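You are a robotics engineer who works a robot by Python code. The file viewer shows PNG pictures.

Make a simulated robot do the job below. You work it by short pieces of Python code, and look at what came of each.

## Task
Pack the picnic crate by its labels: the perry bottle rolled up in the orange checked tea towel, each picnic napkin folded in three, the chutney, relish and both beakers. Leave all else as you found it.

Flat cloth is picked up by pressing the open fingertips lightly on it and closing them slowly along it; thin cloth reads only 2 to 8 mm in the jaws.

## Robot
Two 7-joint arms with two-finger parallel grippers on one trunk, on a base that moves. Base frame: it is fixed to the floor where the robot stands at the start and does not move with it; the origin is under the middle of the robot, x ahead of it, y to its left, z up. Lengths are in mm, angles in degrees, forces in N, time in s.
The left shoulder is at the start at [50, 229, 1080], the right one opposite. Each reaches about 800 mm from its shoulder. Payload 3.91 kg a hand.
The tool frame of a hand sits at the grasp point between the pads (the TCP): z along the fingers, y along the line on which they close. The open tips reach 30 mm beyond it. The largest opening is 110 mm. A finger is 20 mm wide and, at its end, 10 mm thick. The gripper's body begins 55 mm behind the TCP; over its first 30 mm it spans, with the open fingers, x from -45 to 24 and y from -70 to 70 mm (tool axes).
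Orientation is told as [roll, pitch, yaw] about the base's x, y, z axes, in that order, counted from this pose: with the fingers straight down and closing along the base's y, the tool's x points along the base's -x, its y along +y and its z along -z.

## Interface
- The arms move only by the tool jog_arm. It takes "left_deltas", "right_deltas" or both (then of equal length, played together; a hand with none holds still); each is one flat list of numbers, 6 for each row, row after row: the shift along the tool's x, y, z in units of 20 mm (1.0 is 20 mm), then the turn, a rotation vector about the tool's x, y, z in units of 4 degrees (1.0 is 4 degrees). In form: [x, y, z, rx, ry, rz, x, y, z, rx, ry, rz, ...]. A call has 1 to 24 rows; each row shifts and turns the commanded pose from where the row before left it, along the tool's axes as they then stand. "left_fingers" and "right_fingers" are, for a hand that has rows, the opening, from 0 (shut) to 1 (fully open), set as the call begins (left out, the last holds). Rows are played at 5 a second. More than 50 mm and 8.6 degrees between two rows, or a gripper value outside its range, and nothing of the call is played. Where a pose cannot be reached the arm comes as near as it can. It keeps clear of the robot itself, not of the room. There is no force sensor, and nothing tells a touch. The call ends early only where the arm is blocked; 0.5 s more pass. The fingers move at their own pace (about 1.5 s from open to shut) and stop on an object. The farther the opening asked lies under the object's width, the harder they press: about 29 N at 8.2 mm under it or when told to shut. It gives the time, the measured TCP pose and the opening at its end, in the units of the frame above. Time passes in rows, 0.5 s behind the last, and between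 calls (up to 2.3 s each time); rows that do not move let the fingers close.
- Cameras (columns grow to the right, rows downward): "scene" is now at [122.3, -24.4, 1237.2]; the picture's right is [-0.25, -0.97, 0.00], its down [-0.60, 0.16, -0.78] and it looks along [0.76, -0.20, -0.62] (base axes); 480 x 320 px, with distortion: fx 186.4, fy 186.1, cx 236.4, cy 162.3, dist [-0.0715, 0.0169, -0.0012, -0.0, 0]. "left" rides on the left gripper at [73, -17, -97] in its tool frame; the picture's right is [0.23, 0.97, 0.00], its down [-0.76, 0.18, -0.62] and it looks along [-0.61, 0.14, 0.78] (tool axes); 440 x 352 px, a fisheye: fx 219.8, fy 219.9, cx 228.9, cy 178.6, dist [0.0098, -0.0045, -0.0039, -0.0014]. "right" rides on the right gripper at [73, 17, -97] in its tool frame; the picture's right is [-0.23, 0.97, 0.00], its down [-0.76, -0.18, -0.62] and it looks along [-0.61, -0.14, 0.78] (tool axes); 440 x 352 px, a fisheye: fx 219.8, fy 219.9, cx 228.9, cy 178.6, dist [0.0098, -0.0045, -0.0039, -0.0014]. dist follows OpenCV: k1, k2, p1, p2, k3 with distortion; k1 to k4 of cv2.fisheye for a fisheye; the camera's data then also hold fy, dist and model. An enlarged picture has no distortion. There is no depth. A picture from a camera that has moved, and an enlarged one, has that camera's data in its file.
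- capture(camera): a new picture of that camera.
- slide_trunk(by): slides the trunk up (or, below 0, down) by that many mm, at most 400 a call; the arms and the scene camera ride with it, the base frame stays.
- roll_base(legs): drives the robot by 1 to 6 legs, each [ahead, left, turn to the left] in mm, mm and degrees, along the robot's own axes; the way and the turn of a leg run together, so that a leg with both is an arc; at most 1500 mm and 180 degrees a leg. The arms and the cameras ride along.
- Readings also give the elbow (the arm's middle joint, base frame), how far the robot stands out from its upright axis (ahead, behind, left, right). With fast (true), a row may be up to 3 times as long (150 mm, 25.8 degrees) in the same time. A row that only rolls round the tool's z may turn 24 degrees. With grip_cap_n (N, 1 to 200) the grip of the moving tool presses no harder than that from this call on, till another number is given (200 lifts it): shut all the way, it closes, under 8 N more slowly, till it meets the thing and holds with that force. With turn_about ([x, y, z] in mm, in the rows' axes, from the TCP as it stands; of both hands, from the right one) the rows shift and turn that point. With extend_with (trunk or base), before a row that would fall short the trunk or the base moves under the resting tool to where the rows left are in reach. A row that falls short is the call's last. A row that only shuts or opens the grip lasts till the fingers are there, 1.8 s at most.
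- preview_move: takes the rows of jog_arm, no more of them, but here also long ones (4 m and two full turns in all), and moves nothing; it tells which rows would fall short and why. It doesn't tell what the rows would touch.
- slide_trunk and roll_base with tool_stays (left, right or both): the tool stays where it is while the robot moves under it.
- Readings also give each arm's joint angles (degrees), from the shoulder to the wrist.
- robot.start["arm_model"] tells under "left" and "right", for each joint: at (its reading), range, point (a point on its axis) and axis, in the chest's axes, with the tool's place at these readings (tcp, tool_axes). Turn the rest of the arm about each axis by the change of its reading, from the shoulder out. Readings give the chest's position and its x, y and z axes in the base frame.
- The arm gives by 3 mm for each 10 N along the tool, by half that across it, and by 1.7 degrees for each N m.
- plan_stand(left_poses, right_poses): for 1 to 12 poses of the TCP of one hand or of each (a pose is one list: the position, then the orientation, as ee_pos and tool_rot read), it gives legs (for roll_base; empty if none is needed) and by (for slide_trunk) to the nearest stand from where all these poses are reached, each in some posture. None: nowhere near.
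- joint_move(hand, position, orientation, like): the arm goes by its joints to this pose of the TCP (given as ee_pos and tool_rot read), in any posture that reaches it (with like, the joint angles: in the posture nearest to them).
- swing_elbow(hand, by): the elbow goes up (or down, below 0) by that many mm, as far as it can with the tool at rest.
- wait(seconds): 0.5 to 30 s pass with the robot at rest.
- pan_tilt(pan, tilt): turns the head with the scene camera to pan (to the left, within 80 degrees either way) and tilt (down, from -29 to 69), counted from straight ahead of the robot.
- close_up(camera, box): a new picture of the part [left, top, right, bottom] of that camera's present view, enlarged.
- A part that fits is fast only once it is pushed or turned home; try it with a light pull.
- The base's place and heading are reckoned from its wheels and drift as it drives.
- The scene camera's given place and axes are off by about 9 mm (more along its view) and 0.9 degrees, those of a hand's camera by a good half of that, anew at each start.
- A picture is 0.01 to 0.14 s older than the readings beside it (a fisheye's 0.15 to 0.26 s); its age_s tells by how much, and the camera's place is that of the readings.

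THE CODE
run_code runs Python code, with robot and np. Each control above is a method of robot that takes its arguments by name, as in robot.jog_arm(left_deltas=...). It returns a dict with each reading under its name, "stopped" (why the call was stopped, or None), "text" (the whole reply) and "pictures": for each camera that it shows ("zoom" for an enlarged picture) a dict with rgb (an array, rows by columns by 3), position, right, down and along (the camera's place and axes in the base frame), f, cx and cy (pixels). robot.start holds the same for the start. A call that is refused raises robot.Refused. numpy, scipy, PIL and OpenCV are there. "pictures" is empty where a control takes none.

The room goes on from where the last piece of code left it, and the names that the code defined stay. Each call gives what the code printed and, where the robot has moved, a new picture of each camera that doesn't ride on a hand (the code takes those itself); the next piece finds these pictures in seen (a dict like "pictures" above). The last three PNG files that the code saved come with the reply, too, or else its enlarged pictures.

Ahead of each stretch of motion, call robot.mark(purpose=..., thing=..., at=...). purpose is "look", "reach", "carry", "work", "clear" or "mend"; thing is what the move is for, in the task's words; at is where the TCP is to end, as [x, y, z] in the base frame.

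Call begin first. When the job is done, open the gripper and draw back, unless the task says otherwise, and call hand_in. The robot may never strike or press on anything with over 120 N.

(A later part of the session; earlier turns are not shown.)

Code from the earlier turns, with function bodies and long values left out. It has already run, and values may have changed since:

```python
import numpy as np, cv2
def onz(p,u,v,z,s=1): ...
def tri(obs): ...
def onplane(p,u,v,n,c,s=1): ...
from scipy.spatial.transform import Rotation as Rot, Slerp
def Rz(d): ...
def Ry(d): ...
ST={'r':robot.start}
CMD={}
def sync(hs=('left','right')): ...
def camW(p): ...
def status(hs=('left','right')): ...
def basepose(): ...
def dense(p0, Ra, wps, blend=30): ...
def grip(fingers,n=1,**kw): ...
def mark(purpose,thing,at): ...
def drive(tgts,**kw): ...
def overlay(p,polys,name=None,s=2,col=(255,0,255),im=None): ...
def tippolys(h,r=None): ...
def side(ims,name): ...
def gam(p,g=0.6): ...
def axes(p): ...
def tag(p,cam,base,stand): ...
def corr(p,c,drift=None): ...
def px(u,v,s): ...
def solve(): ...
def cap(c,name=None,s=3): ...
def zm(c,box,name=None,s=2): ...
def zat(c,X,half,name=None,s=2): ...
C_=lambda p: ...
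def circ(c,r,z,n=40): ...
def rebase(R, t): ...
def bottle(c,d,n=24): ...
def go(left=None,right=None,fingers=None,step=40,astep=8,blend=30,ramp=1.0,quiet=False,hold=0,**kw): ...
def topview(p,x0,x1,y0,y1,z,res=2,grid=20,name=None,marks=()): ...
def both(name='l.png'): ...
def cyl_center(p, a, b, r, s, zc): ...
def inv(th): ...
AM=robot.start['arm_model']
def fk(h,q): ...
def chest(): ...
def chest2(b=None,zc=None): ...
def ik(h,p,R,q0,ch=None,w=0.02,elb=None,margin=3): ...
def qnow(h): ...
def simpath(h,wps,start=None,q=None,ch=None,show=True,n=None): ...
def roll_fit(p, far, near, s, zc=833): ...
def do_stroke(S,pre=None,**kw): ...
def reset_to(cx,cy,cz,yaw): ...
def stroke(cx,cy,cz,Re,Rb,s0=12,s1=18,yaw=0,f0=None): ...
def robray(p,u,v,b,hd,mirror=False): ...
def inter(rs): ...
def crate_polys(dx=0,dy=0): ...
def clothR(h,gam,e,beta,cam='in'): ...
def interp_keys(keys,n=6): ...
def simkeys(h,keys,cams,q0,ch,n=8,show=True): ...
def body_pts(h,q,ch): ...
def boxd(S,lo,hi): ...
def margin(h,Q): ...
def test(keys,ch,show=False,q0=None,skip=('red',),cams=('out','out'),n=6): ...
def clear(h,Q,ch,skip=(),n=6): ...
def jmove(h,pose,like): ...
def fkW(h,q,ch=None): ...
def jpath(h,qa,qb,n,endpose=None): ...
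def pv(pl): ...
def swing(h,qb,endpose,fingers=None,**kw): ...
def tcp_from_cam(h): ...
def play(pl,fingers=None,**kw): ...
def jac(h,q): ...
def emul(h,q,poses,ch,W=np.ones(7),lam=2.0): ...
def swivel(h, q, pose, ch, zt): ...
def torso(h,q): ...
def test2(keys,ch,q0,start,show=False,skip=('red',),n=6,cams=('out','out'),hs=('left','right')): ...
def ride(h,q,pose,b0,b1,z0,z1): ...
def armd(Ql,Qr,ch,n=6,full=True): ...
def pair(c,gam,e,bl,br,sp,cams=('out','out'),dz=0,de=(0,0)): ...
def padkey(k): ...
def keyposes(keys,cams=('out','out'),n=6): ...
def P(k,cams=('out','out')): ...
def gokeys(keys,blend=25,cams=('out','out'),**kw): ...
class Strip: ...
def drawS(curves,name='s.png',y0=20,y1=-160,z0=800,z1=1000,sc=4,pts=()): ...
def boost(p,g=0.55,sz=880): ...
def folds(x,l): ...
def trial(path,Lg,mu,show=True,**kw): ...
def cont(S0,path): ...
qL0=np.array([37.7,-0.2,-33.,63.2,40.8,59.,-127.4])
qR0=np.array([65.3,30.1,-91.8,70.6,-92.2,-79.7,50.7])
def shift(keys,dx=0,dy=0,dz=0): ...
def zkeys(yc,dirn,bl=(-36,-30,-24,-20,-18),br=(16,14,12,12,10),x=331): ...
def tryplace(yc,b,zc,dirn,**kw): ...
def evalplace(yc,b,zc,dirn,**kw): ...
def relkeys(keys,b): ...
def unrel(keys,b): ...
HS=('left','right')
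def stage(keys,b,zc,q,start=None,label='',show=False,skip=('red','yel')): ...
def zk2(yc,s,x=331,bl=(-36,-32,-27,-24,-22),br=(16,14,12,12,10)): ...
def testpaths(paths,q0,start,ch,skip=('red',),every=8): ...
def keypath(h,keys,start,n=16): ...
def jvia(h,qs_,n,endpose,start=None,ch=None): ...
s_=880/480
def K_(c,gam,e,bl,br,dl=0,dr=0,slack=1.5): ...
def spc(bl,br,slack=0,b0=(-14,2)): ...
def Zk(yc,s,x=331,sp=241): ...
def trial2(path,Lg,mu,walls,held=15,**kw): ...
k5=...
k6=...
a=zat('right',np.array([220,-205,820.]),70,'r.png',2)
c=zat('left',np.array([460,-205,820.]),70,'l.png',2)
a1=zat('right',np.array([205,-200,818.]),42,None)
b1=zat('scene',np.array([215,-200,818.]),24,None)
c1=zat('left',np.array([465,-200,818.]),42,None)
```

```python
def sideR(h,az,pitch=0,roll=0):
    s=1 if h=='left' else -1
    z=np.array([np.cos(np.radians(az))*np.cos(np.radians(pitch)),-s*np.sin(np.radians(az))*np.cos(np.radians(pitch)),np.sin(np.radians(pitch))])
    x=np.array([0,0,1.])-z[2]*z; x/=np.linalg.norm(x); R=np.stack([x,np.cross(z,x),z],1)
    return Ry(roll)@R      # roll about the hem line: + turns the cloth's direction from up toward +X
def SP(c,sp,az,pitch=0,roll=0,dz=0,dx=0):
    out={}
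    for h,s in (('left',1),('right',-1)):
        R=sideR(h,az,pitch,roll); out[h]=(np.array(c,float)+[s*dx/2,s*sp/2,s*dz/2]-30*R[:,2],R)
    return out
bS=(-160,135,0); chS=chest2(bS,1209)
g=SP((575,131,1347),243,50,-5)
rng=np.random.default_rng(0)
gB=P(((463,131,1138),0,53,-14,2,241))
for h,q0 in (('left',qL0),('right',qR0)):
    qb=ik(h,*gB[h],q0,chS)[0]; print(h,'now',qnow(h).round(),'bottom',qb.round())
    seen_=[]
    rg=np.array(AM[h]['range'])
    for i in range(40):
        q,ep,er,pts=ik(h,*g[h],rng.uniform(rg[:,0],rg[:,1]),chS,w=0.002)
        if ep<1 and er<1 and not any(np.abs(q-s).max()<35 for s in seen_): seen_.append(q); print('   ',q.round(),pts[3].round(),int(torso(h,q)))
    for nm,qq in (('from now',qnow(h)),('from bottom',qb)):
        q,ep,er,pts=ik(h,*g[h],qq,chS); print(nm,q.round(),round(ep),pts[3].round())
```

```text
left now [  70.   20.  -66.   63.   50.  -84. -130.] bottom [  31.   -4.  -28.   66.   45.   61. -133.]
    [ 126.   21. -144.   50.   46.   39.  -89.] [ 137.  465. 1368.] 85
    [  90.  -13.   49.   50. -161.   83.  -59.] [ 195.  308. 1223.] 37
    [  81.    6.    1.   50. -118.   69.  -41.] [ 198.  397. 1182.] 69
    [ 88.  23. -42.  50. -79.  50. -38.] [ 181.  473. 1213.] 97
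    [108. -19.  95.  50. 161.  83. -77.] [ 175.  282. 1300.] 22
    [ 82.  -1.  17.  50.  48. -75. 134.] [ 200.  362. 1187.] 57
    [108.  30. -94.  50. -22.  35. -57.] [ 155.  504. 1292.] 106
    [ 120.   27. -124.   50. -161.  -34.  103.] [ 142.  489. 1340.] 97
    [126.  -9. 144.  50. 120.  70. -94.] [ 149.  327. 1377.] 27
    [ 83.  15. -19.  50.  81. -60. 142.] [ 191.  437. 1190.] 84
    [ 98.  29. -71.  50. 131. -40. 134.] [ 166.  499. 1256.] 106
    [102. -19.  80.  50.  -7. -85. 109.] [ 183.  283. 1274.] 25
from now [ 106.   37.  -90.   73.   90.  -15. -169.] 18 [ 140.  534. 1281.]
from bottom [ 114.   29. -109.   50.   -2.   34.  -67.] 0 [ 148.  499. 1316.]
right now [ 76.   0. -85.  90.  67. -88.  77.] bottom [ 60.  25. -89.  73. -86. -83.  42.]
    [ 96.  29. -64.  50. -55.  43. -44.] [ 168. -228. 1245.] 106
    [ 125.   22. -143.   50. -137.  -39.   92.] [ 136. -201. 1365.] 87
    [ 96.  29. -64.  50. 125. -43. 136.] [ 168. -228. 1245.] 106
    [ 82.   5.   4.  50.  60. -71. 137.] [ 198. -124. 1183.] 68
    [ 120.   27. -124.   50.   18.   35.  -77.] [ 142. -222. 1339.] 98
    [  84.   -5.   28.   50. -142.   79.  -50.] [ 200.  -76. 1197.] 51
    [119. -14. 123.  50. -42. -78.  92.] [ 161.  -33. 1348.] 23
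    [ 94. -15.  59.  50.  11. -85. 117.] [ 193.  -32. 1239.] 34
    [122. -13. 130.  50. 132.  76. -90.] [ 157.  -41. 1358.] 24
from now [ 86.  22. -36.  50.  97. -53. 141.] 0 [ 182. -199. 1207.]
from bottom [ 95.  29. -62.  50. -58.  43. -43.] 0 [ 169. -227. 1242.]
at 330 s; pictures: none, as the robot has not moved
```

```python
def relpose(pp,b): return {h:(Rz(b[2])@pp[h][0]+[b[0],b[1],0],Rz(b[2])@pp[h][1]) for h in pp}
bN=basepose(); chN=chest2()
preS=SP((590,-4,1345),320,42,-3)
endN=relpose(preS,bN); qS={}
for h in HS:
    q,ep,er,pts=ik(h,*endN[h],np.array([85,35,-55,90,-60,45,-45.]),chN); qS[h]=q; print(h,q.round(),round(ep),pts[3].round(),endN[h][0].round())
for dl,dr in (([0,10,0,14,0,0,0],[0,14,0,14,0,0,0]),([0,16,0,22,0,0,0],[0,20,0,20,0,0,0])):
    qm={'left':(qnow('left')+qS['left'])/2+dl,'right':(qnow('right')+qS['right'])/2+dr}
    paths={h:jvia(h,[qnow(h),qm[h],qS[h]],16,endN[h]) for h in HS}
    qE=testpaths(paths,{h:qnow(h) for h in HS},CMD,chN,skip=('red','yel'))
```

```text
left [ 83.  55. -52. 103. -95.  35.   7.] 0 [  99.  220. 1196.] [ 365. -135. 1347.]
right [ 84.  57. -54. 102. -92.  35.   5.] 0 [ -86. -716. 1199.] [ 298. -489. 1347.]
left err 0.0 jump 4.0 torso 87 [ 28.  43.  17.  41. 116.  33.  44.] {'rail': (-18, 5.5, 11)}
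    [  71.   23.  -65.   68.   41.  -76. -122.] [ 474. -154. 1006.] [ 0.6 -0.  -0.8]
    [  72.   31.  -61.   78.   22.  -62. -106.] [ 519. -125. 1115.] [ 0.9 -0.1 -0.4]
    [ 70.  36. -54.  87.   4. -47. -93.] [ 513. -112. 1233.] [ 1.  -0.2 -0. ]
    [ 68.  40. -46.  94.  -7. -30. -86.] [ 468. -117. 1328.] [ 0.9 -0.4  0.3]
    [ 68.  44. -44.  99.  -8. -14. -85.] [ 408. -135. 1382.] [ 0.7 -0.6  0.5]
    [ 78.  51. -54. 102.  -3.  -1. -84.] [ 361. -154. 1395.] [ 0.5 -0.7  0.5]
    [ 99.  58. -79. 103.  -1.   6. -78.] [ 342. -163. 1381.] [ 0.4 -0.9  0.3]
    [ 128.   58. -113.  103.   -3.    7.  -65.] [ 352. -151. 1357.] [ 0.5 -0.9  0. ]
   end [ 142.   55. -130.  103.   -3.    5.  -59.]
right err 0.0 jump 3.0 torso 51 [79. 25. 62. 34. 75. 29. 96.] {}
    [ 78.   7. -84.  93.  58. -79.  73.] [ 250. -196.  989.] [ 0.4  0.2 -0.9]
    [ 81.  19. -84.  99.  39. -63.  67.] [ 327. -253. 1070.] [ 0.8  0.3 -0.6]
    [ 84.  30. -82. 105.  17. -48.  61.] [ 357. -311. 1175.] [ 0.9  0.3 -0.2]
    [ 86.  40. -79. 109.  -7. -35.  55.] [ 340. -353. 1272.] [0.9 0.4 0.2]
    [ 86.  47. -75. 110. -30. -21.  48.] [ 303. -374. 1338.] [0.8 0.5 0.4]
    [ 83.  51. -66. 110. -53.  -5.  39.] [ 274. -384. 1365.] [0.7 0.6 0.4]
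    [ 80.  53. -57. 107. -67.  13.  22.] [ 269. -404. 1363.] [0.7 0.7 0.2]
    [ 87.  57. -60. 104. -80.  25.   9.] [ 286. -452. 1351.] [0.8 0.6 0. ]
   end [ 91.  59. -63. 102. -89.  30.   5.]
arms (59, 0.0, (3, 24))
left err 0.0 jump 4.0 torso 87 [ 28.  44.  17.  36. 116.  33.  44.] {'rail': (-17, 5.2, 11)}
    [  71.   24.  -65.   70.   41.  -76. -122.] [ 473. -149. 1009.] [ 0.6 -0.  -0.8]
    [  71.   34.  -60.   82.   22.  -62. -106.] [ 510. -114. 1126.] [ 0.9 -0.1 -0.4]
    [ 69.  41. -53.  94.   5. -47. -94.] [ 492.  -99. 1248.] [ 1.  -0.2  0. ]
    [ 66.  45. -45. 102.  -5. -30. -88.] [ 434. -106. 1340.] [ 0.8 -0.4  0.4]
    [ 67.  49. -42. 107.  -5. -14. -87.] [ 369. -126. 1388.] [ 0.6 -0.6  0.5]
    [ 77.  56. -54. 108.  -0.  -1. -86.] [ 328. -148. 1395.] [ 0.5 -0.8  0.4]
    [101.  61. -81. 107.   1.   6. -80.] [ 321. -158. 1379.] [ 0.4 -0.9  0.3]
    [ 130.   59. -115.  104.   -1.    6.  -68.] [ 345. -149. 1356.] [ 0.5 -0.9  0. ]
   end [ 142.   54. -130.  103.   -1.    5.  -61.]
right err 0.0 jump 3.0 torso 52 [77. 25. 62. 28. 76. 28. 96.] {}
    [ 78.   8. -84.  94.  58. -80.  73.] [ 249. -202.  989.] [ 0.4  0.2 -0.9]
    [ 81.  22. -84. 103.  38. -63.  66.] [ 320. -269. 1072.] [ 0.8  0.2 -0.6]
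    [ 84.  35. -82. 110.  16. -48.  60.] [ 340. -332. 1178.] [ 0.9  0.3 -0.2]
    [ 85.  46. -79. 115.  -7. -35.  53.] [ 315. -372. 1275.] [0.9 0.4 0.2]
    [ 86.  53. -74. 116. -29. -21.  46.] [ 274. -387. 1338.] [0.8 0.5 0.4]
    [ 83.  56. -65. 115. -51.  -4.  37.] [ 249. -392. 1362.] [0.7 0.7 0.4]
    [ 81.  56. -58. 111. -65.  12.  20.] [ 253. -409. 1360.] [0.7 0.7 0.2]
    [ 89.  59. -62. 105. -79.  24.   9.] [ 281. -454. 1350.] [0.8 0.6 0. ]
   end [ 93.  59. -65. 102. -88.  29.   5.]
arms (61, 0.0, (3, 24))
at 330 s; pictures: none, as the robot has not moved
```

```python
preS=SP((660,-4,1350),320,52,-3)
endN=relpose(preS,bN); qS={}
for h in HS:
    q,ep,er,pts=ik(h,*endN[h],np.array([88,35,-55,80,-65,45,-35.]),chN); qS[h]=q; print(h,q.round(),round(ep),pts[3].round(),endN[h][0].round())
vl=[qnow('left'),[68,40,-58,108,35,-72,-112],[74,54,-56,126,-15,-48,-78],[83,56,-57,116,-55,-8,-42],qS['left']]
vr=[qnow('right'),[79,24,-82,108,35,-68,62],[84,44,-74,118,-15,-42,42],[86,52,-62,110,-56,-4,10],qS['right']]
paths={'left':jvia('left',vl,16,endN['left']),'right':jvia('right',vr,16,endN['right'])}
qE=testpaths(paths,{h:qnow(h) for h in HS},CMD,chN,skip=('red','yel'),every=6)
```

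```text
left [ 87.  43. -53.  75. -65.  43. -32.] 0 [ 138.  165. 1204.] [ 438. -145. 1352.]
right [ 86.  43. -52.  74. -64.  43. -33.] 0 [ -25. -678. 1204.] [ 369. -506. 1352.]
left err 0.0 jump 5.0 torso 87 [ 52.  44.  41.  18. 114.  32.  42.] {}
    [  70.   25.  -64.   76.   49.  -81. -126.] [ 426. -178.  997.] [ 0.5 -0.1 -0.9]
    [  68.   32.  -60.   93.   44.  -77. -120.] [ 405. -179. 1057.] [ 0.6 -0.2 -0.8]
    [  67.   39.  -57.  108.   34.  -73. -113.] [ 387. -169. 1127.] [ 0.8 -0.3 -0.5]
    [  66.   44.  -52.  118.   18.  -66. -104.] [ 372. -152. 1218.] [ 0.9 -0.3 -0.2]
    [ 63.  46. -45. 124.  -0. -56. -97.] [ 342. -137. 1316.] [ 0.9 -0.4  0.3]
    [ 61.  47. -39. 126. -13. -40. -92.] [ 292. -137. 1390.] [ 0.7 -0.4  0.6]
    [ 62.  46. -35. 125. -18. -22. -89.] [ 250. -151. 1430.] [ 0.5 -0.6  0.7]
    [ 71.  51. -42. 119. -14.  -9. -89.] [ 252. -169. 1435.] [ 0.3 -0.7  0.6]
    [ 89.  55. -63. 108.  -8.   2. -87.] [ 298. -177. 1423.] [ 0.3 -0.8  0.4]
    [109.  54. -89.  93.  -7.  13. -76.] [ 372. -166. 1395.] [ 0.4 -0.9  0.2]
    [ 118.   47. -106.   75.   -9.   28.  -63.] [ 438. -145. 1352.] [ 0.5 -0.9 -0.1]
   end [ 118.   47. -106.   75.   -9.   28.  -63.]
right err 0.0 jump 11.0 torso 51 [35. 25. 10. 26. 19. 28. 83.] {}
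    [ 77.   6. -85.  94.  61. -83.  73.] [ 228. -199.  978.] [ 0.3  0.1 -0.9]
    [ 80.  16. -86. 102.  50. -75.  69.] [ 267. -238. 1014.] [ 0.6  0.2 -0.8]
    [ 83.  24. -86. 108.  36. -66.  65.] [ 301. -278. 1071.] [ 0.8  0.2 -0.6]
    [ 86.  33. -86. 113.  18. -58.  60.] [ 321. -319. 1159.] [ 0.9  0.2 -0.3]
    [ 90.  41. -84. 116.  -3. -49.  55.] [ 315. -353. 1258.] [1.  0.3 0.1]
    [ 93.  47. -83. 118. -25. -41.  48.] [ 282. -371. 1342.] [0.8 0.4 0.4]
    [ 97.  52. -82. 117. -46. -30.  41.] [ 248. -378. 1396.] [0.7 0.5 0.6]
    [100.  55. -81. 112. -67. -17.  36.] [ 247. -388. 1412.] [0.6 0.6 0.5]
    [ 109.   55.  -90.  103. -110.  -10.   60.] [ 280. -415. 1410.] [0.7 0.7 0.4]
    [ 130.   49. -121.   90. -133.  -20.   80.] [ 330. -459. 1388.] [0.7 0.7 0.2]
    [ 134.   40. -137.   74. -145.  -33.   89.] [ 369. -506. 1352.] [ 0.8  0.7 -0.1]
   end [ 134.   40. -137.   74. -145.  -33.   89.]
arms (59, 2.8, (24, 16))
at 330 s; pictures: none, as the robot has not moved
```

```python
from scipy.interpolate import PchipInterpolator
def wristpath(h,q0,ch,ts,Ws,Js,n=32):
    # Ws: wrist centres in W at times ts; Js: wrist joints q5..q7 at times ts. Follows the emulated controller.
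    c,C=ch; q=np.array(q0,float); w0=C@fk(h,q)[2][5]+c
    fW=PchipInterpolator(ts,np.array([w0]+list(Ws),float)); fJ=PchipInterpolator(ts,np.array([q[4:]]+list(Js),float)); out=[];Q=[]
    for t in np.linspace(0,ts[-1],n+1)[1:]:
        qd=q.copy(); wt=C.T@(fW(t)-c)
        for _ in range(6):
            w=fk(h,qd)[2][5]; J=np.stack([(fk(h,qd+0.1*np.eye(7)[i])[2][5]-w)/0.1 for i in range(4)],1); qd[:4]+=np.linalg.pinv(J)@(wt-w)
        qd[4:]=fJ(t); p,R,_=fk(h,qd); pose=(C@p+c,C@R); q=emul(h,q,[pose],ch)[0][0]; out.append(pose);Q.append(q)
    return out,np.array(Q)
wE={h:endN[h][0]-190*endN[h][1][:,2] for h in HS}; print(wE,[(chN[1]@fk(h,qnow(h))[2][5]+chN[0]).round() for h in HS])
pl_,Ql=wristpath('left',qnow('left'),chN,[0,1,2,3],[(300,-20,1135),(275,20,1230),(310,30,1350)],[(40,-25,-128),(10,25,-105),(-40,40,-55)],24)
pr_,Qr=wristpath('right',qnow('right'),chN,[0,1,2,3],[(170,-480,1135),(190,-620,1230),(225,-645,1350)],[(30,-30,50),(-5,20,-20),(-40,40,-50)],24)
def finish(path,end,n=4):
    X,R=dense(*path[-1],[(end[0],end[1],0)]); return path+[(X[i],R[i].as_matrix()) for i in np.linspace(0,200,n+1).astype(int)[1:]]
paths={'left':finish(pl_,endN['left']),'right':finish(pr_,endN['right'])}
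qE=testpaths(paths,{h:qnow(h) for h in HS},CMD,chN,skip=('red','yel'),every=12)
```

```text
{'left': array([ 351.5,   23.3, 1361.5]), 'right': array([ 226.7, -631.1, 1361.5])} [array([ 371., -168., 1141.]), array([ 164., -186., 1150.])]
left err 0.0 jump 2.0 torso 87 [ 42.  44.  28.  41. 114.  33.  41.] {}
    [  68.   25.  -64.   70.   49.  -76. -131.] [ 443. -163.  970.] [ 0.4 -0.1 -0.9]
    [  60.   37.  -57.   85.   46.  -54. -131.] [ 454. -151. 1014.] [ 0.7 -0.4 -0.6]
    [  53.   44.  -50.   94.   42.  -33. -130.] [ 452. -136. 1078.] [ 0.8 -0.6 -0.3]
    [  48.   47.  -43.   98.   39.  -12. -131.] [ 431. -132. 1164.] [ 0.7 -0.7  0.1]
    [  54.   53.  -46.  102.   39.   12. -130.] [ 372. -130. 1272.] [ 0.5 -0.7  0.5]
    [  78.   61.  -70.  103.   20.   26. -113.] [ 315. -154. 1294.] [ 0.2 -0.9  0.3]
    [ 99.  62. -89. 101.  -1.  33. -94.] [ 303. -163. 1281.] [ 0.1 -1.   0. ]
    [ 117.   58. -106.   95.  -21.   38.  -74.] [ 335. -149. 1265.] [ 0.2 -0.9 -0.3]
    [ 125.   52. -115.   84.  -29.   36.  -59.] [ 397. -127. 1284.] [ 0.4 -0.8 -0.4]
    [ 115.   47. -102.   75.  -14.   29.  -60.] [ 438. -145. 1352.] [ 0.5 -0.9 -0.1]
   end [ 115.   47. -102.   75.  -14.   29.  -60.]
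right err 0.0 jump 2.0 torso 52 [77. 25. 62. 37. 98. 28. 95.] {}
    [ 75.   8. -84.  96.  62. -81.  75.] [ 218. -200.  966.] [ 0.3  0.2 -0.9]
    [ 71.  29. -81. 106.  48. -59.  67.] [ 278. -288. 1000.] [ 0.6  0.4 -0.7]
    [ 70.  44. -78. 107.  35. -37.  55.] [ 325. -382. 1055.] [ 0.8  0.4 -0.4]
    [ 73.  53. -79. 104.  19. -16.  38.] [ 342. -444. 1118.] [ 0.9  0.4 -0.1]
    [ 77.  57. -77.  99.  -3.   5.  15.] [ 338. -480. 1196.] [0.8 0.6 0.1]
    [ 69.  55. -56.  93. -15.  20. -12.] [ 324. -495. 1279.] [0.7 0.7 0.3]
    [ 68.  49. -43.  87. -20.  30. -33.] [ 313. -500. 1345.] [0.6 0.7 0.4]
    [ 74.  45. -42.  80. -29.  37. -47.] [ 321. -502. 1387.] [0.6 0.7 0.4]
    [ 84.  44. -50.  74. -40.  39. -49.] [ 347. -505. 1393.] [0.6 0.7 0.2]
    [ 93.  46. -64.  74. -53.  39. -37.] [ 369. -506. 1352.] [ 0.8  0.7 -0.1]
   end [ 93.  46. -64.  74. -53.  39. -37.]
arms (63, 0.0, (3, 24))
at 330 s; pictures: none, as the robot has not moved
```

```python
def viafinish(path,via,end,n=10):
    sl=Slerp([0,1],Rot.from_matrix([path[-1][1],end[1]]))
    X,R=dense(*path[-1],[(np.array(via,float),sl(0.6).as_matrix(),60),(end[0],end[1],0)]); return path+[(X[i],R[i].as_matrix()) for i in np.linspace(0,400,n+1).astype(int)[1:]]
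paths={'left':viafinish(pl_[:14],(372,-142,1335),endN['left']),'right':viafinish(pr_[:14],(335,-498,1305),endN['right'])}
qE=testpaths(paths,{h:qnow(h) for h in HS},CMD,chN,skip=('red','yel'),every=12)
def posepath(PPs,q0,b,zc=1209,label='',skip=('red','yel','grey'),every=0,blend=25):
    ch=chest2(b,zc); st={h:(lambda f:(ch[1]@f[0]+ch[0],ch[1]@f[1]))(fk(h,q0[h])) for h in HS}; pa={}
    for h in HS:
        X,R=dense(*st[h],[(*p[h],blend) for p in PPs]); pa[h]=[(X[i],R[i].as_matrix()) for i in range(50,len(X),50)]
    print('--',label); return testpaths(pa,q0,st,ch,skip,every)
q1=posepath([SP((545,131,1348),300,52,-4),SP((573,131,1347),243,50,-5)],qE,bS,label='side grasp')
q2=posepath([SP((500,131,1350),243,62,-4,10),SP((420,131,1335),243,72,0,25),SP((395,131,1265),243,74,0,30),SP((425,131,1175),243,70,0,12),SP((458,131,1140),243,66,0,0)],q1,bS,label='rehang',every=16)
```

```text
left err 0.0 jump 3.0 torso 87 [ 46.  44.  30.  41. 114.  33.  41.] {}
    [  68.   25.  -64.   70.   49.  -76. -131.] [ 443. -163.  970.] [ 0.4 -0.1 -0.9]
    [  60.   37.  -57.   85.   46.  -54. -131.] [ 454. -151. 1014.] [ 0.7 -0.4 -0.6]
    [  53.   44.  -50.   94.   42.  -33. -130.] [ 452. -136. 1078.] [ 0.8 -0.6 -0.3]
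    [  48.   47.  -43.   98.   39.  -12. -131.] [ 431. -132. 1164.] [ 0.7 -0.7  0.1]
    [  54.   53.  -46.  102.   39.   12. -130.] [ 372. -130. 1272.] [ 0.5 -0.7  0.5]
    [  77.   60.  -67.  102.   29.   15. -114.] [ 358. -139. 1308.] [ 0.4 -0.8  0.4]
    [107.  59. -96.  96.  17.  16. -92.] [ 377. -142. 1332.] [ 0.4 -0.9  0.2]
    [ 120.   52. -111.   84.   10.   23.  -80.] [ 412. -144. 1345.] [ 0.4 -0.9  0. ]
   end [ 124.   45. -117.   75.    7.   28.  -74.]
right err 0.0 jump 2.0 torso 52 [73. 25. 62. 37. 98. 28. 95.] {}
    [ 75.   8. -84.  96.  62. -81.  75.] [ 218. -200.  966.] [ 0.3  0.2 -0.9]
    [ 71.  29. -81. 106.  48. -59.  67.] [ 278. -288. 1000.] [ 0.6  0.4 -0.7]
    [ 70.  44. -78. 107.  35. -37.  55.] [ 325. -382. 1055.] [ 0.8  0.4 -0.4]
    [ 73.  53. -79. 104.  19. -16.  38.] [ 342. -444. 1118.] [ 0.9  0.4 -0.1]
    [ 77.  57. -77.  99.  -3.   5.  15.] [ 338. -480. 1196.] [0.8 0.6 0.1]
    [ 82.  58. -74.  94. -19.  16.  -1.] [ 334. -491. 1256.] [0.8 0.6 0.1]
    [ 91.  56. -75.  88. -34.  24. -16.] [ 339. -498. 1301.] [0.7 0.7 0. ]
    [ 95.  51. -73.  80. -42.  32. -30.] [ 356. -503. 1333.] [ 0.7  0.7 -0. ]
   end [ 97.  47. -72.  74. -46.  36. -41.]
arms (63, 0.0, (3, 24))
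-- side grasp
left err 0.0 jump 1.0 torso 101 [ 46.  52.  30.  49. 155.  81.  98.] {'rail': (25, 2.8, 16)}
   end [ 117.   29. -117.   51.    9.   33.  -72.]
right err 0.0 jump 1.0 torso 108 [ 71.  54.  75.  49. 117.  74. 125.] {'rail': (25, 2.8, 16)}
   end [ 99.  31. -72.  51. -47.  40. -47.]
arms (230, 7.8, (10, 10))
-- rehang
left err 0.0 jump 2.0 torso 102 [ 44.  52.  25.  50. 144.  65.  61.] {'rail': (24, 10.2, 25)}
    [ 119.   31. -118.   54.    9.   36.  -70.] [ 537.  276. 1351.] [ 0.6 -0.8 -0.1]
    [ 124.   38. -120.   65.   10.   46.  -62.] [ 467.  279. 1350.] [ 0.4 -0.9 -0.1]
    [ 126.   47. -121.   80.   13.   49.  -57.] [ 406.  281. 1321.] [ 0.3 -1.  -0.1]
    [ 118.   52. -120.   87.   14.   44.  -67.] [ 395.  281. 1246.] [ 0.3 -1.  -0.1]
    [ 100.   52. -110.   86.   17.   38.  -96.] [ 421.  281. 1171.] [ 0.4 -0.9 -0.1]
   end [  90.   49. -103.   80.   20.   37. -111.]
right err 0.0 jump 2.0 torso 109 [ 71.  54.  75.  50. 117.  60.  93.] {'rail': (24, 10.2, 31)}
    [ 99.  33. -72.  54. -46.  43. -45.] [ 537.  -14. 1351.] [ 0.6  0.8 -0.1]
    [ 99.  41. -71.  65. -39.  53. -36.] [ 467.  -17. 1350.] [ 0.4  0.9 -0.1]
    [ 94.  50. -70.  79. -32.  54. -29.] [ 406.  -19. 1321.] [ 0.3  1.  -0.1]
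    [ 83.  54. -69.  87. -30.  48. -38.] [ 395.  -19. 1246.] [ 0.3  1.  -0.1]
    [ 68.  52. -63.  85. -29.  41. -65.] [ 421.  -19. 1171.] [ 0.4  0.9 -0.1]
   end [ 62.  47. -58.  80. -29.  40. -79.]
arms (230, 0.0, (10, 10))
at 330 s; pictures: none, as the robot has not moved
```

```python
def tipdir(h,tip,az,el,xhint):
    s=1 if h=='left' else -1
    z=np.array([np.cos(np.radians(az))*np.cos(np.radians(el)),-s*np.sin(np.radians(az))*np.cos(np.radians(el)),np.sin(np.radians(el))])
    x=np.array([xhint[0],s*xhint[1],xhint[2]],float); x-=x@z*z; x/=np.linalg.norm(x); R=np.stack([x,np.cross(z,x),z],1); return (np.array(tip,float)-30*z,R)
yc_=131
out1=SP((438,yc_,1140),320,64,0,0)
gBk=((461,yc_,1143),0,53,-14,2,243); preB=P(((452,yc_,1095),0,52,-14,2,243))
for azr,elr in ((15,5),(25,10),(5,-5)):
    w1={'left':tipdir('left',(425,yc_+165,1115),45,18,(0,0.4,1)),'right':tipdir('right',(425,yc_-170,1120),azr+15,elr-10,(0,0.3,1))}
    w2={'left':tipdir('left',(430,yc_+145,1095),12,42,(0,1,0.4)),'right':tipdir('right',(430,yc_-150,1095),azr-10,elr+15,(0,1,0.6))}
    q3=posepath([out1,w1,w2,preB,P(gBk)],q2,bS,label='regrasp %d %d'%(azr,elr),every=8 if azr==15 else 0)
```

```text
-- regrasp 15 5
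left err 0.0 jump 3.0 torso 46 [80. 32. 44. 46. 87. 36. 13.] {}
    [  90.   51. -103.   82.   19.   37. -111.] [ 441.  289. 1140.] [ 0.4 -0.9 -0. ]
    [  90.   55. -103.   85.   19.   37. -112.] [ 430.  307. 1139.] [ 0.4 -0.9 -0. ]
    [  82.   59.  -97.   90.   27.   33. -120.] [ 420.  316. 1130.] [ 0.5 -0.9  0.1]
    [  63.   59.  -80.   96.   48.   29. -142.] [ 411.  316. 1114.] [ 0.6 -0.7  0.2]
    [  47.   52.  -68.   97.   66.   36. -158.] [ 406.  306. 1098.] [ 0.7 -0.6  0.4]
    [  39.   40.  -63.   92.   75.   51. -158.] [ 408.  290. 1084.] [ 0.7 -0.3  0.6]
    [  37.   27.  -61.   83.   76.   64. -152.] [ 415.  272. 1075.] [ 0.7 -0.1  0.7]
    [  38.   15.  -59.   71.   74.   75. -144.] [ 427.  255. 1074.] [0.6 0.1 0.8]
    [  41.    9.  -57.   65.   75.   79. -141.] [ 436.  246. 1086.] [0.6 0.2 0.8]
    [  42.    9.  -57.   67.   76.   77. -142.] [ 441.  245. 1108.] [0.6 0.2 0.8]
   end [  43.   10.  -56.   68.   76.   76. -143.]
right err 0.0 jump 5.0 torso 83 [89. 46. 54. 28. 64. 39. 92.] {'wallL': (8, 15.8, 5)}
    [ 61.  49. -57.  81. -28.  40. -80.] [ 441.  -27. 1140.] [ 0.4  0.9 -0. ]
    [ 59.  52. -56.  84. -27.  39. -80.] [ 430.  -45. 1139.] [ 0.4  0.9 -0. ]
    [ 56.  58. -57.  95. -27.  25. -75.] [ 418.  -54. 1135.] [ 0.6  0.8 -0. ]
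    [ 72.  65. -81. 110. -27.  -7. -61.] [ 406.  -53. 1126.] [ 0.8  0.6 -0.1]
    [ 65.  62. -81. 116. -34. -30. -47.] [ 401.  -45. 1113.] [0.9 0.4 0.1]
    [ 49.  50. -72. 112. -53. -50. -24.] [ 402.  -30. 1095.] [0.9 0.2 0.3]
    [ 44.  39. -70. 101. -73. -59.   1.] [ 411.  -14. 1082.] [0.9 0.1 0.5]
    [ 45.  29. -73.  82. -94. -69.  31.] [ 425.    0. 1077.] [0.7 0.1 0.7]
    [  48.   23.  -74.   72. -100.  -76.   44.] [ 435.    8. 1085.] [0.6 0.  0.8]
    [ 50.  24. -73.  73. -99. -74.  42.] [ 441.    8. 1107.] [0.6 0.  0.8]
   end [ 50.  24. -72.  74. -98. -73.  41.]
arms (101, 17.8, (5, 5))
-- regrasp 25 10
left err 0.0 jump 3.0 torso 46 [80. 32. 44. 46. 87. 36. 13.] {}
   end [  43.   10.  -56.   68.   76.   76. -143.]
right err 0.0 jump 7.0 torso -38 [ 76.   4.  84.  35. 125.  64.  86.] {'wallL': (3, 14.2, 1), 'divB': (27, 15.0, 3), 'roll': (-11, 13.5, 1)}
   end [ 24. -19.   8.  74. -25.  46. -85.]
arms (101, 17.8, (5, 5))
-- regrasp 5 -5
left err 0.0 jump 3.0 torso 46 [80. 32. 44. 46. 87. 36. 13.] {}
   end [  43.   10.  -56.   68.   76.   76. -143.]
right err 0.0 jump 11.0 torso 90 [54. 46. 18. 23. 91. 19. 92.] {'wallL': (9, 15.8, 5)}
   end [  72.   24. -108.   74.  -72.  -93.   43.]
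arms (101, 17.8, (5, 5))
at 330 s; pictures: none, as the robot has not moved
```

```python
def regrasp_path(yc_,zt,azr=10,elr=0):
    out1=SP((438,yc_,zt-2),316,64,0,0)
    w1={'left':tipdir('left',(425,yc_+163,zt-22),45,18,(0,0.4,1)),'right':tipdir('right',(425,yc_-168,zt-18),azr+15,elr-10,(0,0.3,1))}
    w2={'left':tipdir('left',(430,yc_+143,zt-40),12,42,(0,1,0.4)),'right':tipdir('right',(430,yc_-148,zt-40),azr-10,elr+15,(0,1,0.6))}
    return [out1,w1,w2,P(((450,yc_,zt-44),0,52,-14,2,243))]
q2=posepath([SP((500,131,1350),243,62,-4,10),SP((420,131,1335),243,72,0,25),SP((395,131,1265),243,74,0,30),SP((425,131,1190),243,70,0,12),SP((458,131,1157),243,66,0,0)],q1,bS,label='rehang')
q3=posepath(regrasp_path(131,1158)+[P(((461,131,1158),0,53,-14,2,243))],q2,bS,label='regrasp')
pullG=[K_((370,150,1172),-3,42,-3,6,slack=0.5),K_((275,175,1160),-9,30,13,12,slack=0.5)]
flipG=relkeys([K_((530,40,1155),-15,0,21,24),K_((545,35,1148),-19,-33,17,26),K_((520,35,1143),-32,-60,-2,24,0,-4),K_((515,60,1143),-56,-78,-23,20,0,-12),K_((525,70,1145),-80,-88,-34,16,2,-14)],bS)
q4=stage(pullG+flipG,bS,1209,q3,label='pull+flip',show=True,skip=('red','yel','grey'))
```

```text
-- rehang
left err 0.0 jump 2.0 torso 102 [ 44.  52.  25.  50. 145.  65.  63.] {'rail': (24, 10.2, 25)}
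   end [  93.   50. -103.   81.   19.   37. -109.]
right err 0.0 jump 2.0 torso 109 [ 71.  54.  75.  50. 117.  60.  95.] {'rail': (24, 10.2, 31)}
   end [ 64.  47. -58.  81. -30.  40. -77.]
arms (230, 0.0, (10, 10))
-- regrasp
left err 0.0 jump 3.0 torso 48 [77. 33. 43. 44. 85. 39. 11.] {'rail': (39, 0.0, 13)}
   end [  43.   10.  -54.   70.   76.   74. -145.]
right err 0.0 jump 10.0 torso 94 [57. 48. 23. 24. 87. 23. 94.] {'rail': (39, 0.0, 13), 'wallL': (27, 15.8, 5)}
   end [  70.   26. -101.   77.  -76.  -89.   41.]
arms (101, 17.8, (5, 5))
-- pull+flip
left err 121 jump 60 torso 49 margin [28. 30.  2. 10.  2. 58.  2.] {'rail': (0, 5.8, 13)}
     0 [  29.   30.  -52.  110.   90.   57. -164.] [ 37. 504. 974.]
     1 [  20.   59.  -50.  134.  101.   45. -158.] [ -40.  623. 1053.]
     2 [  74.   67.  -82.  120.  162.   18. -170.] [  26.  641. 1173.]
     3 [  87.   64.  -98.  112.  162.    8. -170.] [  45.  633. 1199.]
     4 [ 140.   24. -143.   92.  131.  -41.  -81.] [  85.  481. 1420.]
     5 [ 136.   11. -142.   78.  124.  -55.  -98.] [ 116.  409. 1418.]
     6 [ 133.    7. -140.   76.  115.  -49. -114.] [ 127.  388. 1409.]
right err 0 jump 9 torso 43 margin [87. 29. 42.  7. 88.  2. 93.] {}
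     0 [  70.   36. -102.  111.  -69.  -90.   16.] [ 134. -262. 1115.]
     1 [  64.   33. -105.  134.  -65. -102.   -9.] [ 131. -246. 1086.]
     2 [ 72.  37. -85. 135. -14. -87.  -6.] [ 136. -267. 1130.]
     3 [ 76.  35. -66. 129.  32. -92.  -6.] [ 149. -256. 1154.]
     4 [  77.   24.  -53.  120.   59. -112.   13.] [ 175. -208. 1158.]
     5 [  82.   15.  -54.  110.   76. -113.   51.] [ 192. -159. 1177.]
     6 [  81.    6.  -54.  105.   74. -112.   79.] [ 198. -112. 1174.]
  arms (61, 6.0, (3, 24))
at 330 s; pictures: none, as the robot has not moved
```

```python
def regrasp_path(yc_,zt,azr=10,elr=0,l1=(45,18),l2=(12,42)):
    out1=SP((438,yc_,zt-2),316,64,0,0)
    w1={'left':tipdir('left',(425,yc_+163,zt-22),*l1,(0,0.4,1)),'right':tipdir('right',(425,yc_-168,zt-18),azr+15,elr-10,(0,0.3,1))}
    w2={'left':tipdir('left',(430,yc_+143,zt-40),*l2,(0,1,0.4)),'right':tipdir('right',(430,yc_-148,zt-40),azr-10,elr+15,(0,1,0.6))}
    return [out1,w1,w2,P(((450,yc_,zt-44),0,52,-14,2,243))]
def chain_left(q0,PPs,b=bS):
    ch=chest2(b,1209); h='left'; f=fk(h,q0); st=(ch[1]@f[0]+ch[0],ch[1]@f[1]); X,R=dense(*st,[(*p[h],25) for p in PPs])
    Q,E=emul(h,q0,[(X[i],R[i].as_matrix()) for i in range(20,len(X),20)],ch); return Q,E
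for l1,l2 in (((45,18),(12,42)),((42,8),(15,28)),((40,2),(18,20)),((36,0),(16,15)),((45,0),(24,12)),((34,-4),(14,10))):
    Q,E=chain_left(q2['left'],regrasp_path(131,1158,l1=l1,l2=l2)+[P(((461,131,1158),0,53,-14,2,243))])
    print(l1,l2,Q[-1].round(),'minq6',Q[:,5].min().round(),'margin',margin('left',Q).round(),'err',E.max().round(),'torso',int(min(torso('left',q) for q in Q)),'jump',np.abs(np.diff(Q,axis=0)).max().round())
# with the elbow lowered once before the side grasp
for dzb in (-60,-100,-130):
    ql=swivel('left',qE['left'],endN['left'],chN,fk('left',qE['left'])[2][3][2]+1209+dzb)
    Q,E=chain_left(ql,[SP((545,131,1348),300,52,-4),SP((573,131,1347),243,50,-5),SP((500,131,1350),243,62,-4,10),SP((420,131,1335),243,72,0,25),SP((395,131,1265),243,74,0,30),SP((425,131,1190),243,70,0,12),SP((458,131,1157),243,66,0,0)]+regrasp_path(131,1158)+[P(((461,131,1158),0,53,-14,2,243))])
    print(dzb,ql.round(),Q[-1].round(),'margin',margin('left',Q).round(),'torso',int(min(torso('left',q) for q in Q)))
```

```text
(45, 18) (12, 42) [  43.   10.  -54.   70.   76.   74. -145.] minq6 25.0 margin [77. 32. 43. 44. 85. 39. 11.] err 0.0 torso 47 jump 5.0
(42, 8) (15, 28) [  33.   -1.  -32.   70.   52.   60. -138.] minq6 3.0 margin [ 77.  22.  43.  37. 102.  52.   8.] err 0.0 torso 19 jump 11.0
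(40, 2) (18, 20) [  28.  -13.  -14.   70.   26.   52. -125.] minq6 -10.0 margin [ 77.  10.  43.  33. 119.  60.  36.] err 0.0 torso -13 jump 11.0
(36, 0) (16, 15) [  27.  -20.   -3.   70.   10.   49. -116.] minq6 -19.0 margin [ 77.   3.  43.  30. 123.  62.  40.] err 0.0 torso -38 jump 12.0
(45, 0) (24, 12) [  28.  -15.  -11.   70.   23.   51. -124.] minq6 -20.0 margin [ 77.   8.  43.  32. 120.  61.  43.] err 0.0 torso -18 jump 12.0
(34, -4) (14, 10) [  27.  -22.   -2.   70.    7.   49. -114.] minq6 -27.0 margin [ 76.   2.  43.  27. 127.  63.  49.] err 0.0 torso -58 jump 10.0
-60 [108.  48. -90.  75. -29.  31. -50.] [  28.  -13.  -14.   70.   26.   52. -126.] margin [ 62.  10.  57.  44. 135.  60.  45.] torso -12
-100 [ 95.  46. -69.  75. -51.  36. -38.] [  27.  -22.   -2.   70.    7.   49. -114.] margin [ 72.   2.  77.  44. 112.  60.  58.] torso -43
-130 [ 87.  43. -53.  75. -65.  42. -32.] [  27.  -22.   -2.   70.    7.   49. -114.] margin [78.  2. 91. 44. 97. 55. 58.] torso -55
at 330 s; pictures: none, as the robot has not moved
```

```python
mark('reach','grey napkin',(500,131,1350))
r=go(left=[(p,R,0) for p,R in paths['left']],right=[(p,R,0) for p,R in paths['right']],step=45,astep=8.3,fingers={'left':26,'right':26})
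b=zat('scene',np.array([320,-150,815.]),70,'z.png',3)
```

```text
t=337.7 left pos [ 436.6 -146.  1350.9] rpy [ -1.1  86.9 116.3] err [-1.6 -0.5 -0.7] [ 0.1 -0.   0.2] w 25.7 q [ 123.4   46.2 -115.2   75.4    3.8   27.6  -71.6] elb [  97.1  184.8 1323.4]
t=337.7 right pos [ 368.9 -507.  1352.6] rpy [   1.2   86.9 -137.6] err [-0.5 -0.8  1. ] [-0.1  0.   0. ] w 25.6 q [ 97.4  46.8 -71.8  73.3 -46.1  36.7 -41.1] elb [ -44.  -683.9 1242. ]
at 338 s; pictures: scene, z.png
```

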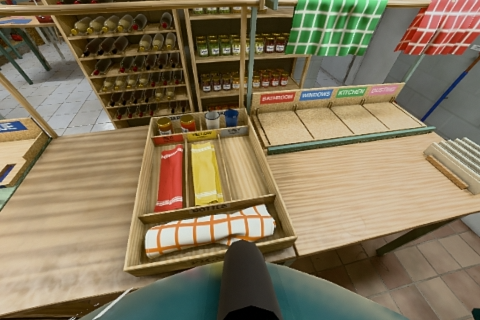

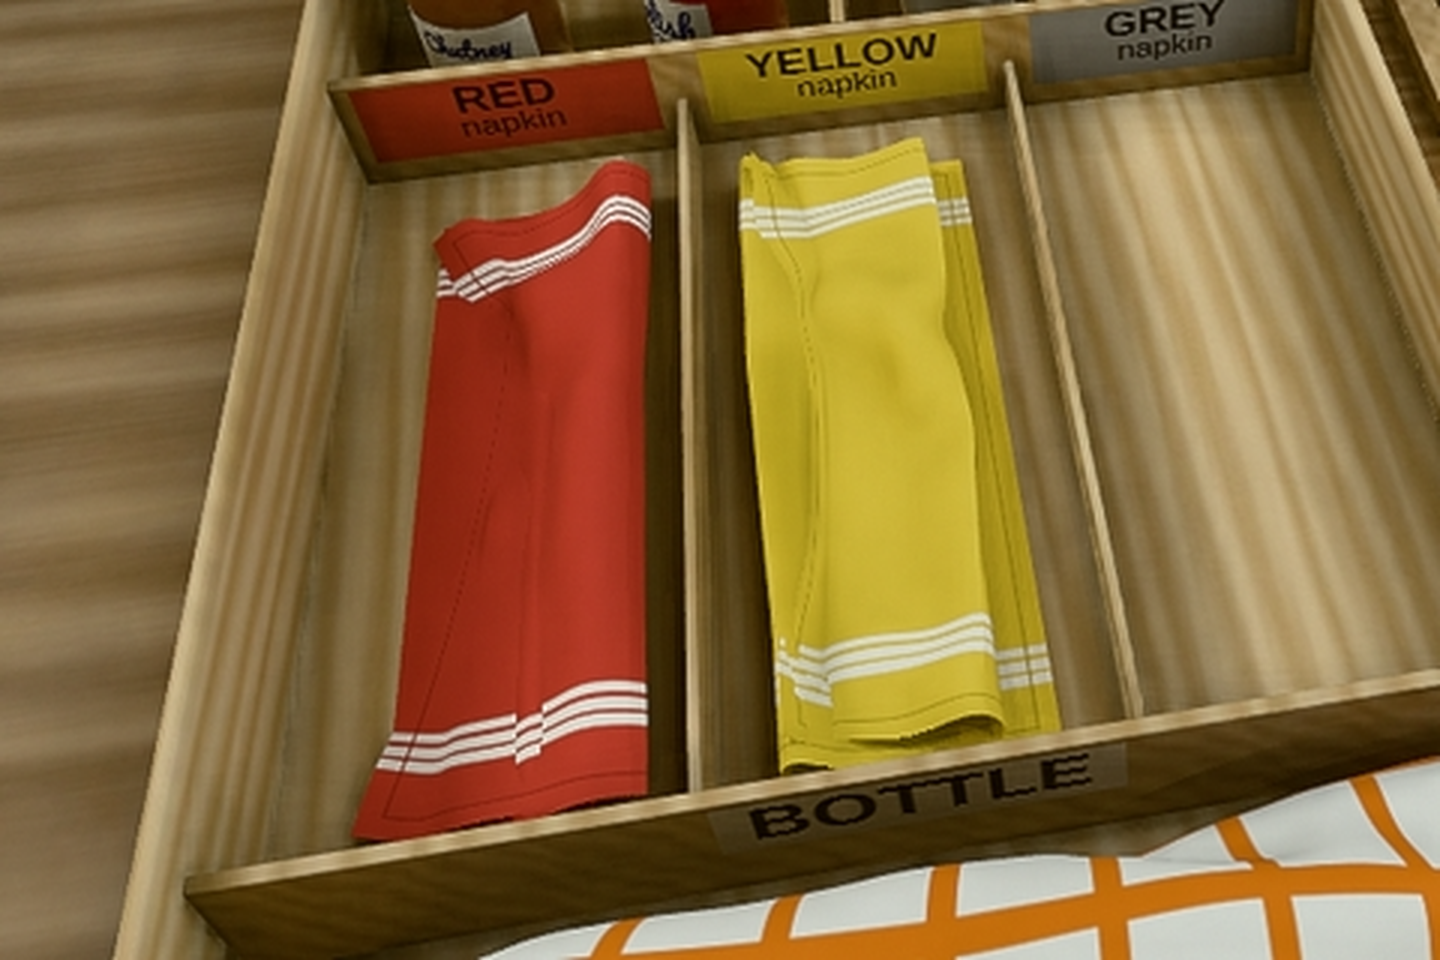

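```python
r=drive([bS]); 
ST['r']=robot.pan_tilt(pan=0,tilt=20); sync(); status()
GL=np.array([575,270,1333.]);GR=np.array([576,-7,1327.])
sL=zat('scene',GL,24);sR=zat('scene',GR,24)
hL=zat('left',GL,55);hR=zat('right',GR,55)
side([overlay(sL,[GL],None,880/480),overlay(sR,[GR],None,880/480)],'z.png')
side([overlay(hL,[GL]),overlay(hR,[GR])],'l.png')
```

```text
base [-157.3  138.    -0.1] None [680.0, 295.0, 509.0, 509.0]
t=342.7 left pos [ 480.1  317.2 1349.9] rpy [ -1.2  87.  127.3] err [0. 0. 0.] [0. 0. 0.] w 25.7 q [ 123.4   46.3 -115.2   75.5    3.9   27.5  -71.6] elb [  83.7  579.  1322.6]
t=342.7 right pos [ 482.   -49.7 1351.1] rpy [  -1.5   86.9 -129.4] err [0. 0. 0.] [0. 0. 0.] w 25.6 q [ 97.4  46.8 -71.9  73.3 -46.1  36.6 -40.9] elb [ 111.  -305.6 1241.8]
at 343 s; pictures: scene, z.png, l.png
```

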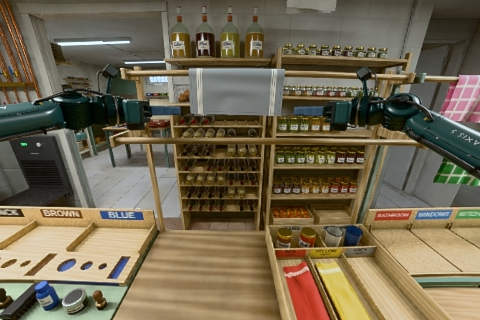

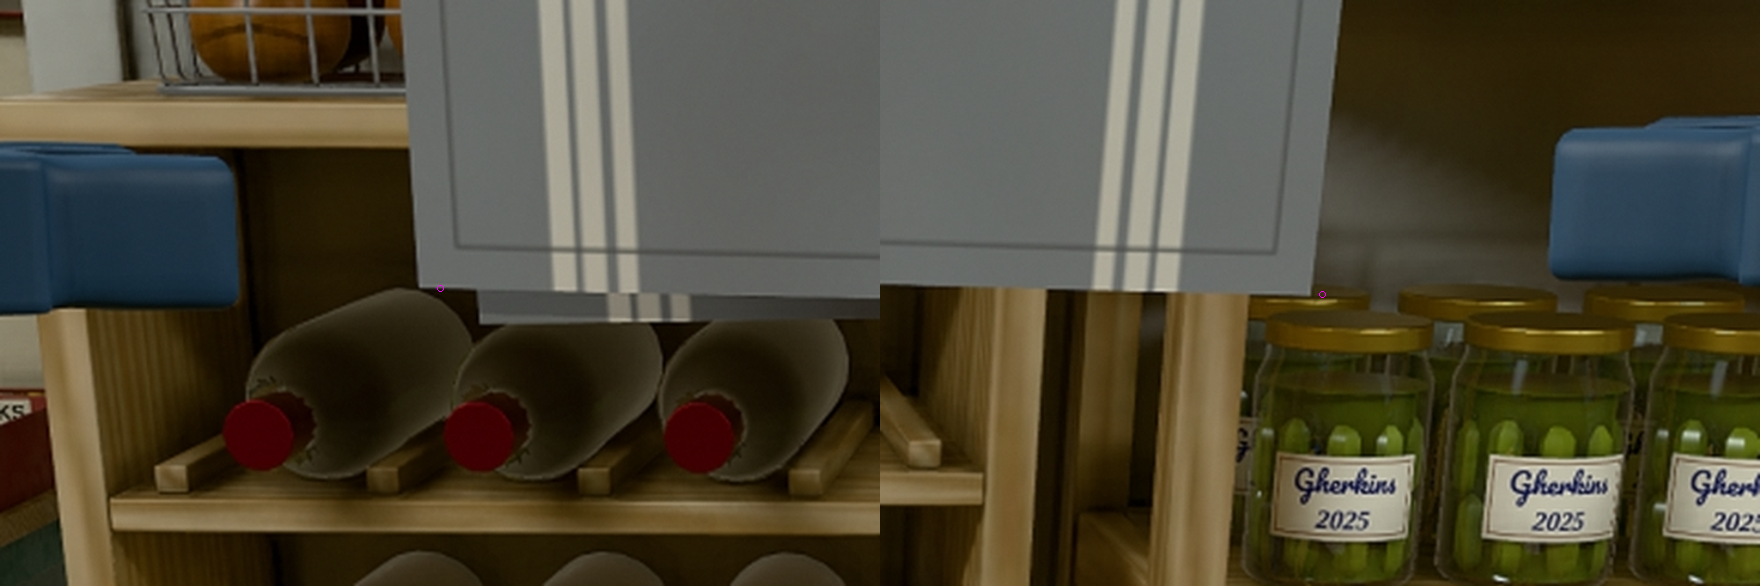

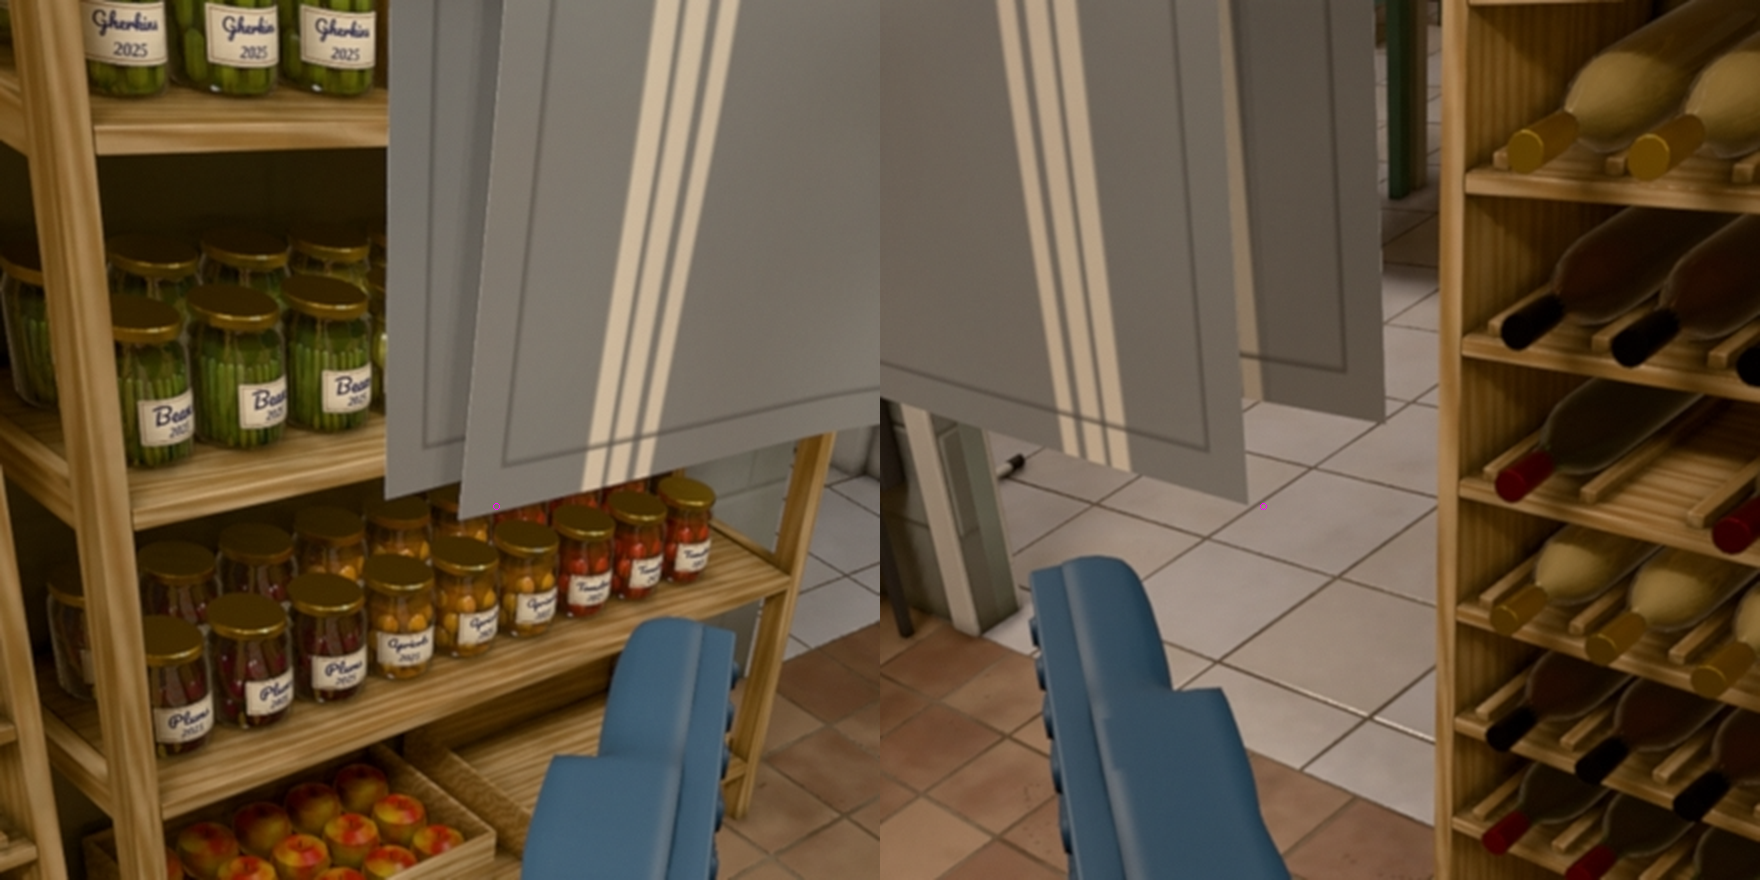

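```python
FL=tri([(sL,420,287,s_),(hL,459,519,2)]);FR=tri([(sR,1311-880,294,s_),(hR,1248-880,505,2)])
BL=tri([(sL,480,324,s_),(hL,385,499,2)])
for n_,t_ in (('FL',FL),('FR',FR),('BL',BL)): print(n_,t_[0].round(1),t_[1])
print('width',np.linalg.norm(FL[0]-FR[0]))
for x in (595,600,605): print('BR',onplane(hR,1386-880,424,[1,0,0],x,2).round(1))
p=zat('scene',np.array([580,133,1385.]),60,None)
rl=[[(480,470,1270),(480,-400,1270)],[(588,470,1448),(588,-400,1448)]]
overlay(p,rl,'z.png',3)
a=zm('left',[60,0,360,300]);c=zm('right',[80,0,380,300]); side([overlay(a,rl),overlay(c,rl)],'l.png')
```

```text
FL [ 577.2  274.5 1332. ] [1.0, 1.0]
FR [ 575.2   -4.9 1327.1] [0.0, 0.0]
BL [ 599.6  269.4 1323.5] [1.0, 1.0]
width 279.4062586832803
BR [ 595.   -13.1 1331.7]
BR [ 600.    -9.2 1328.8]
BR [ 605.    -5.3 1325.8]
at 343 s; pictures: z.png, l.png
```

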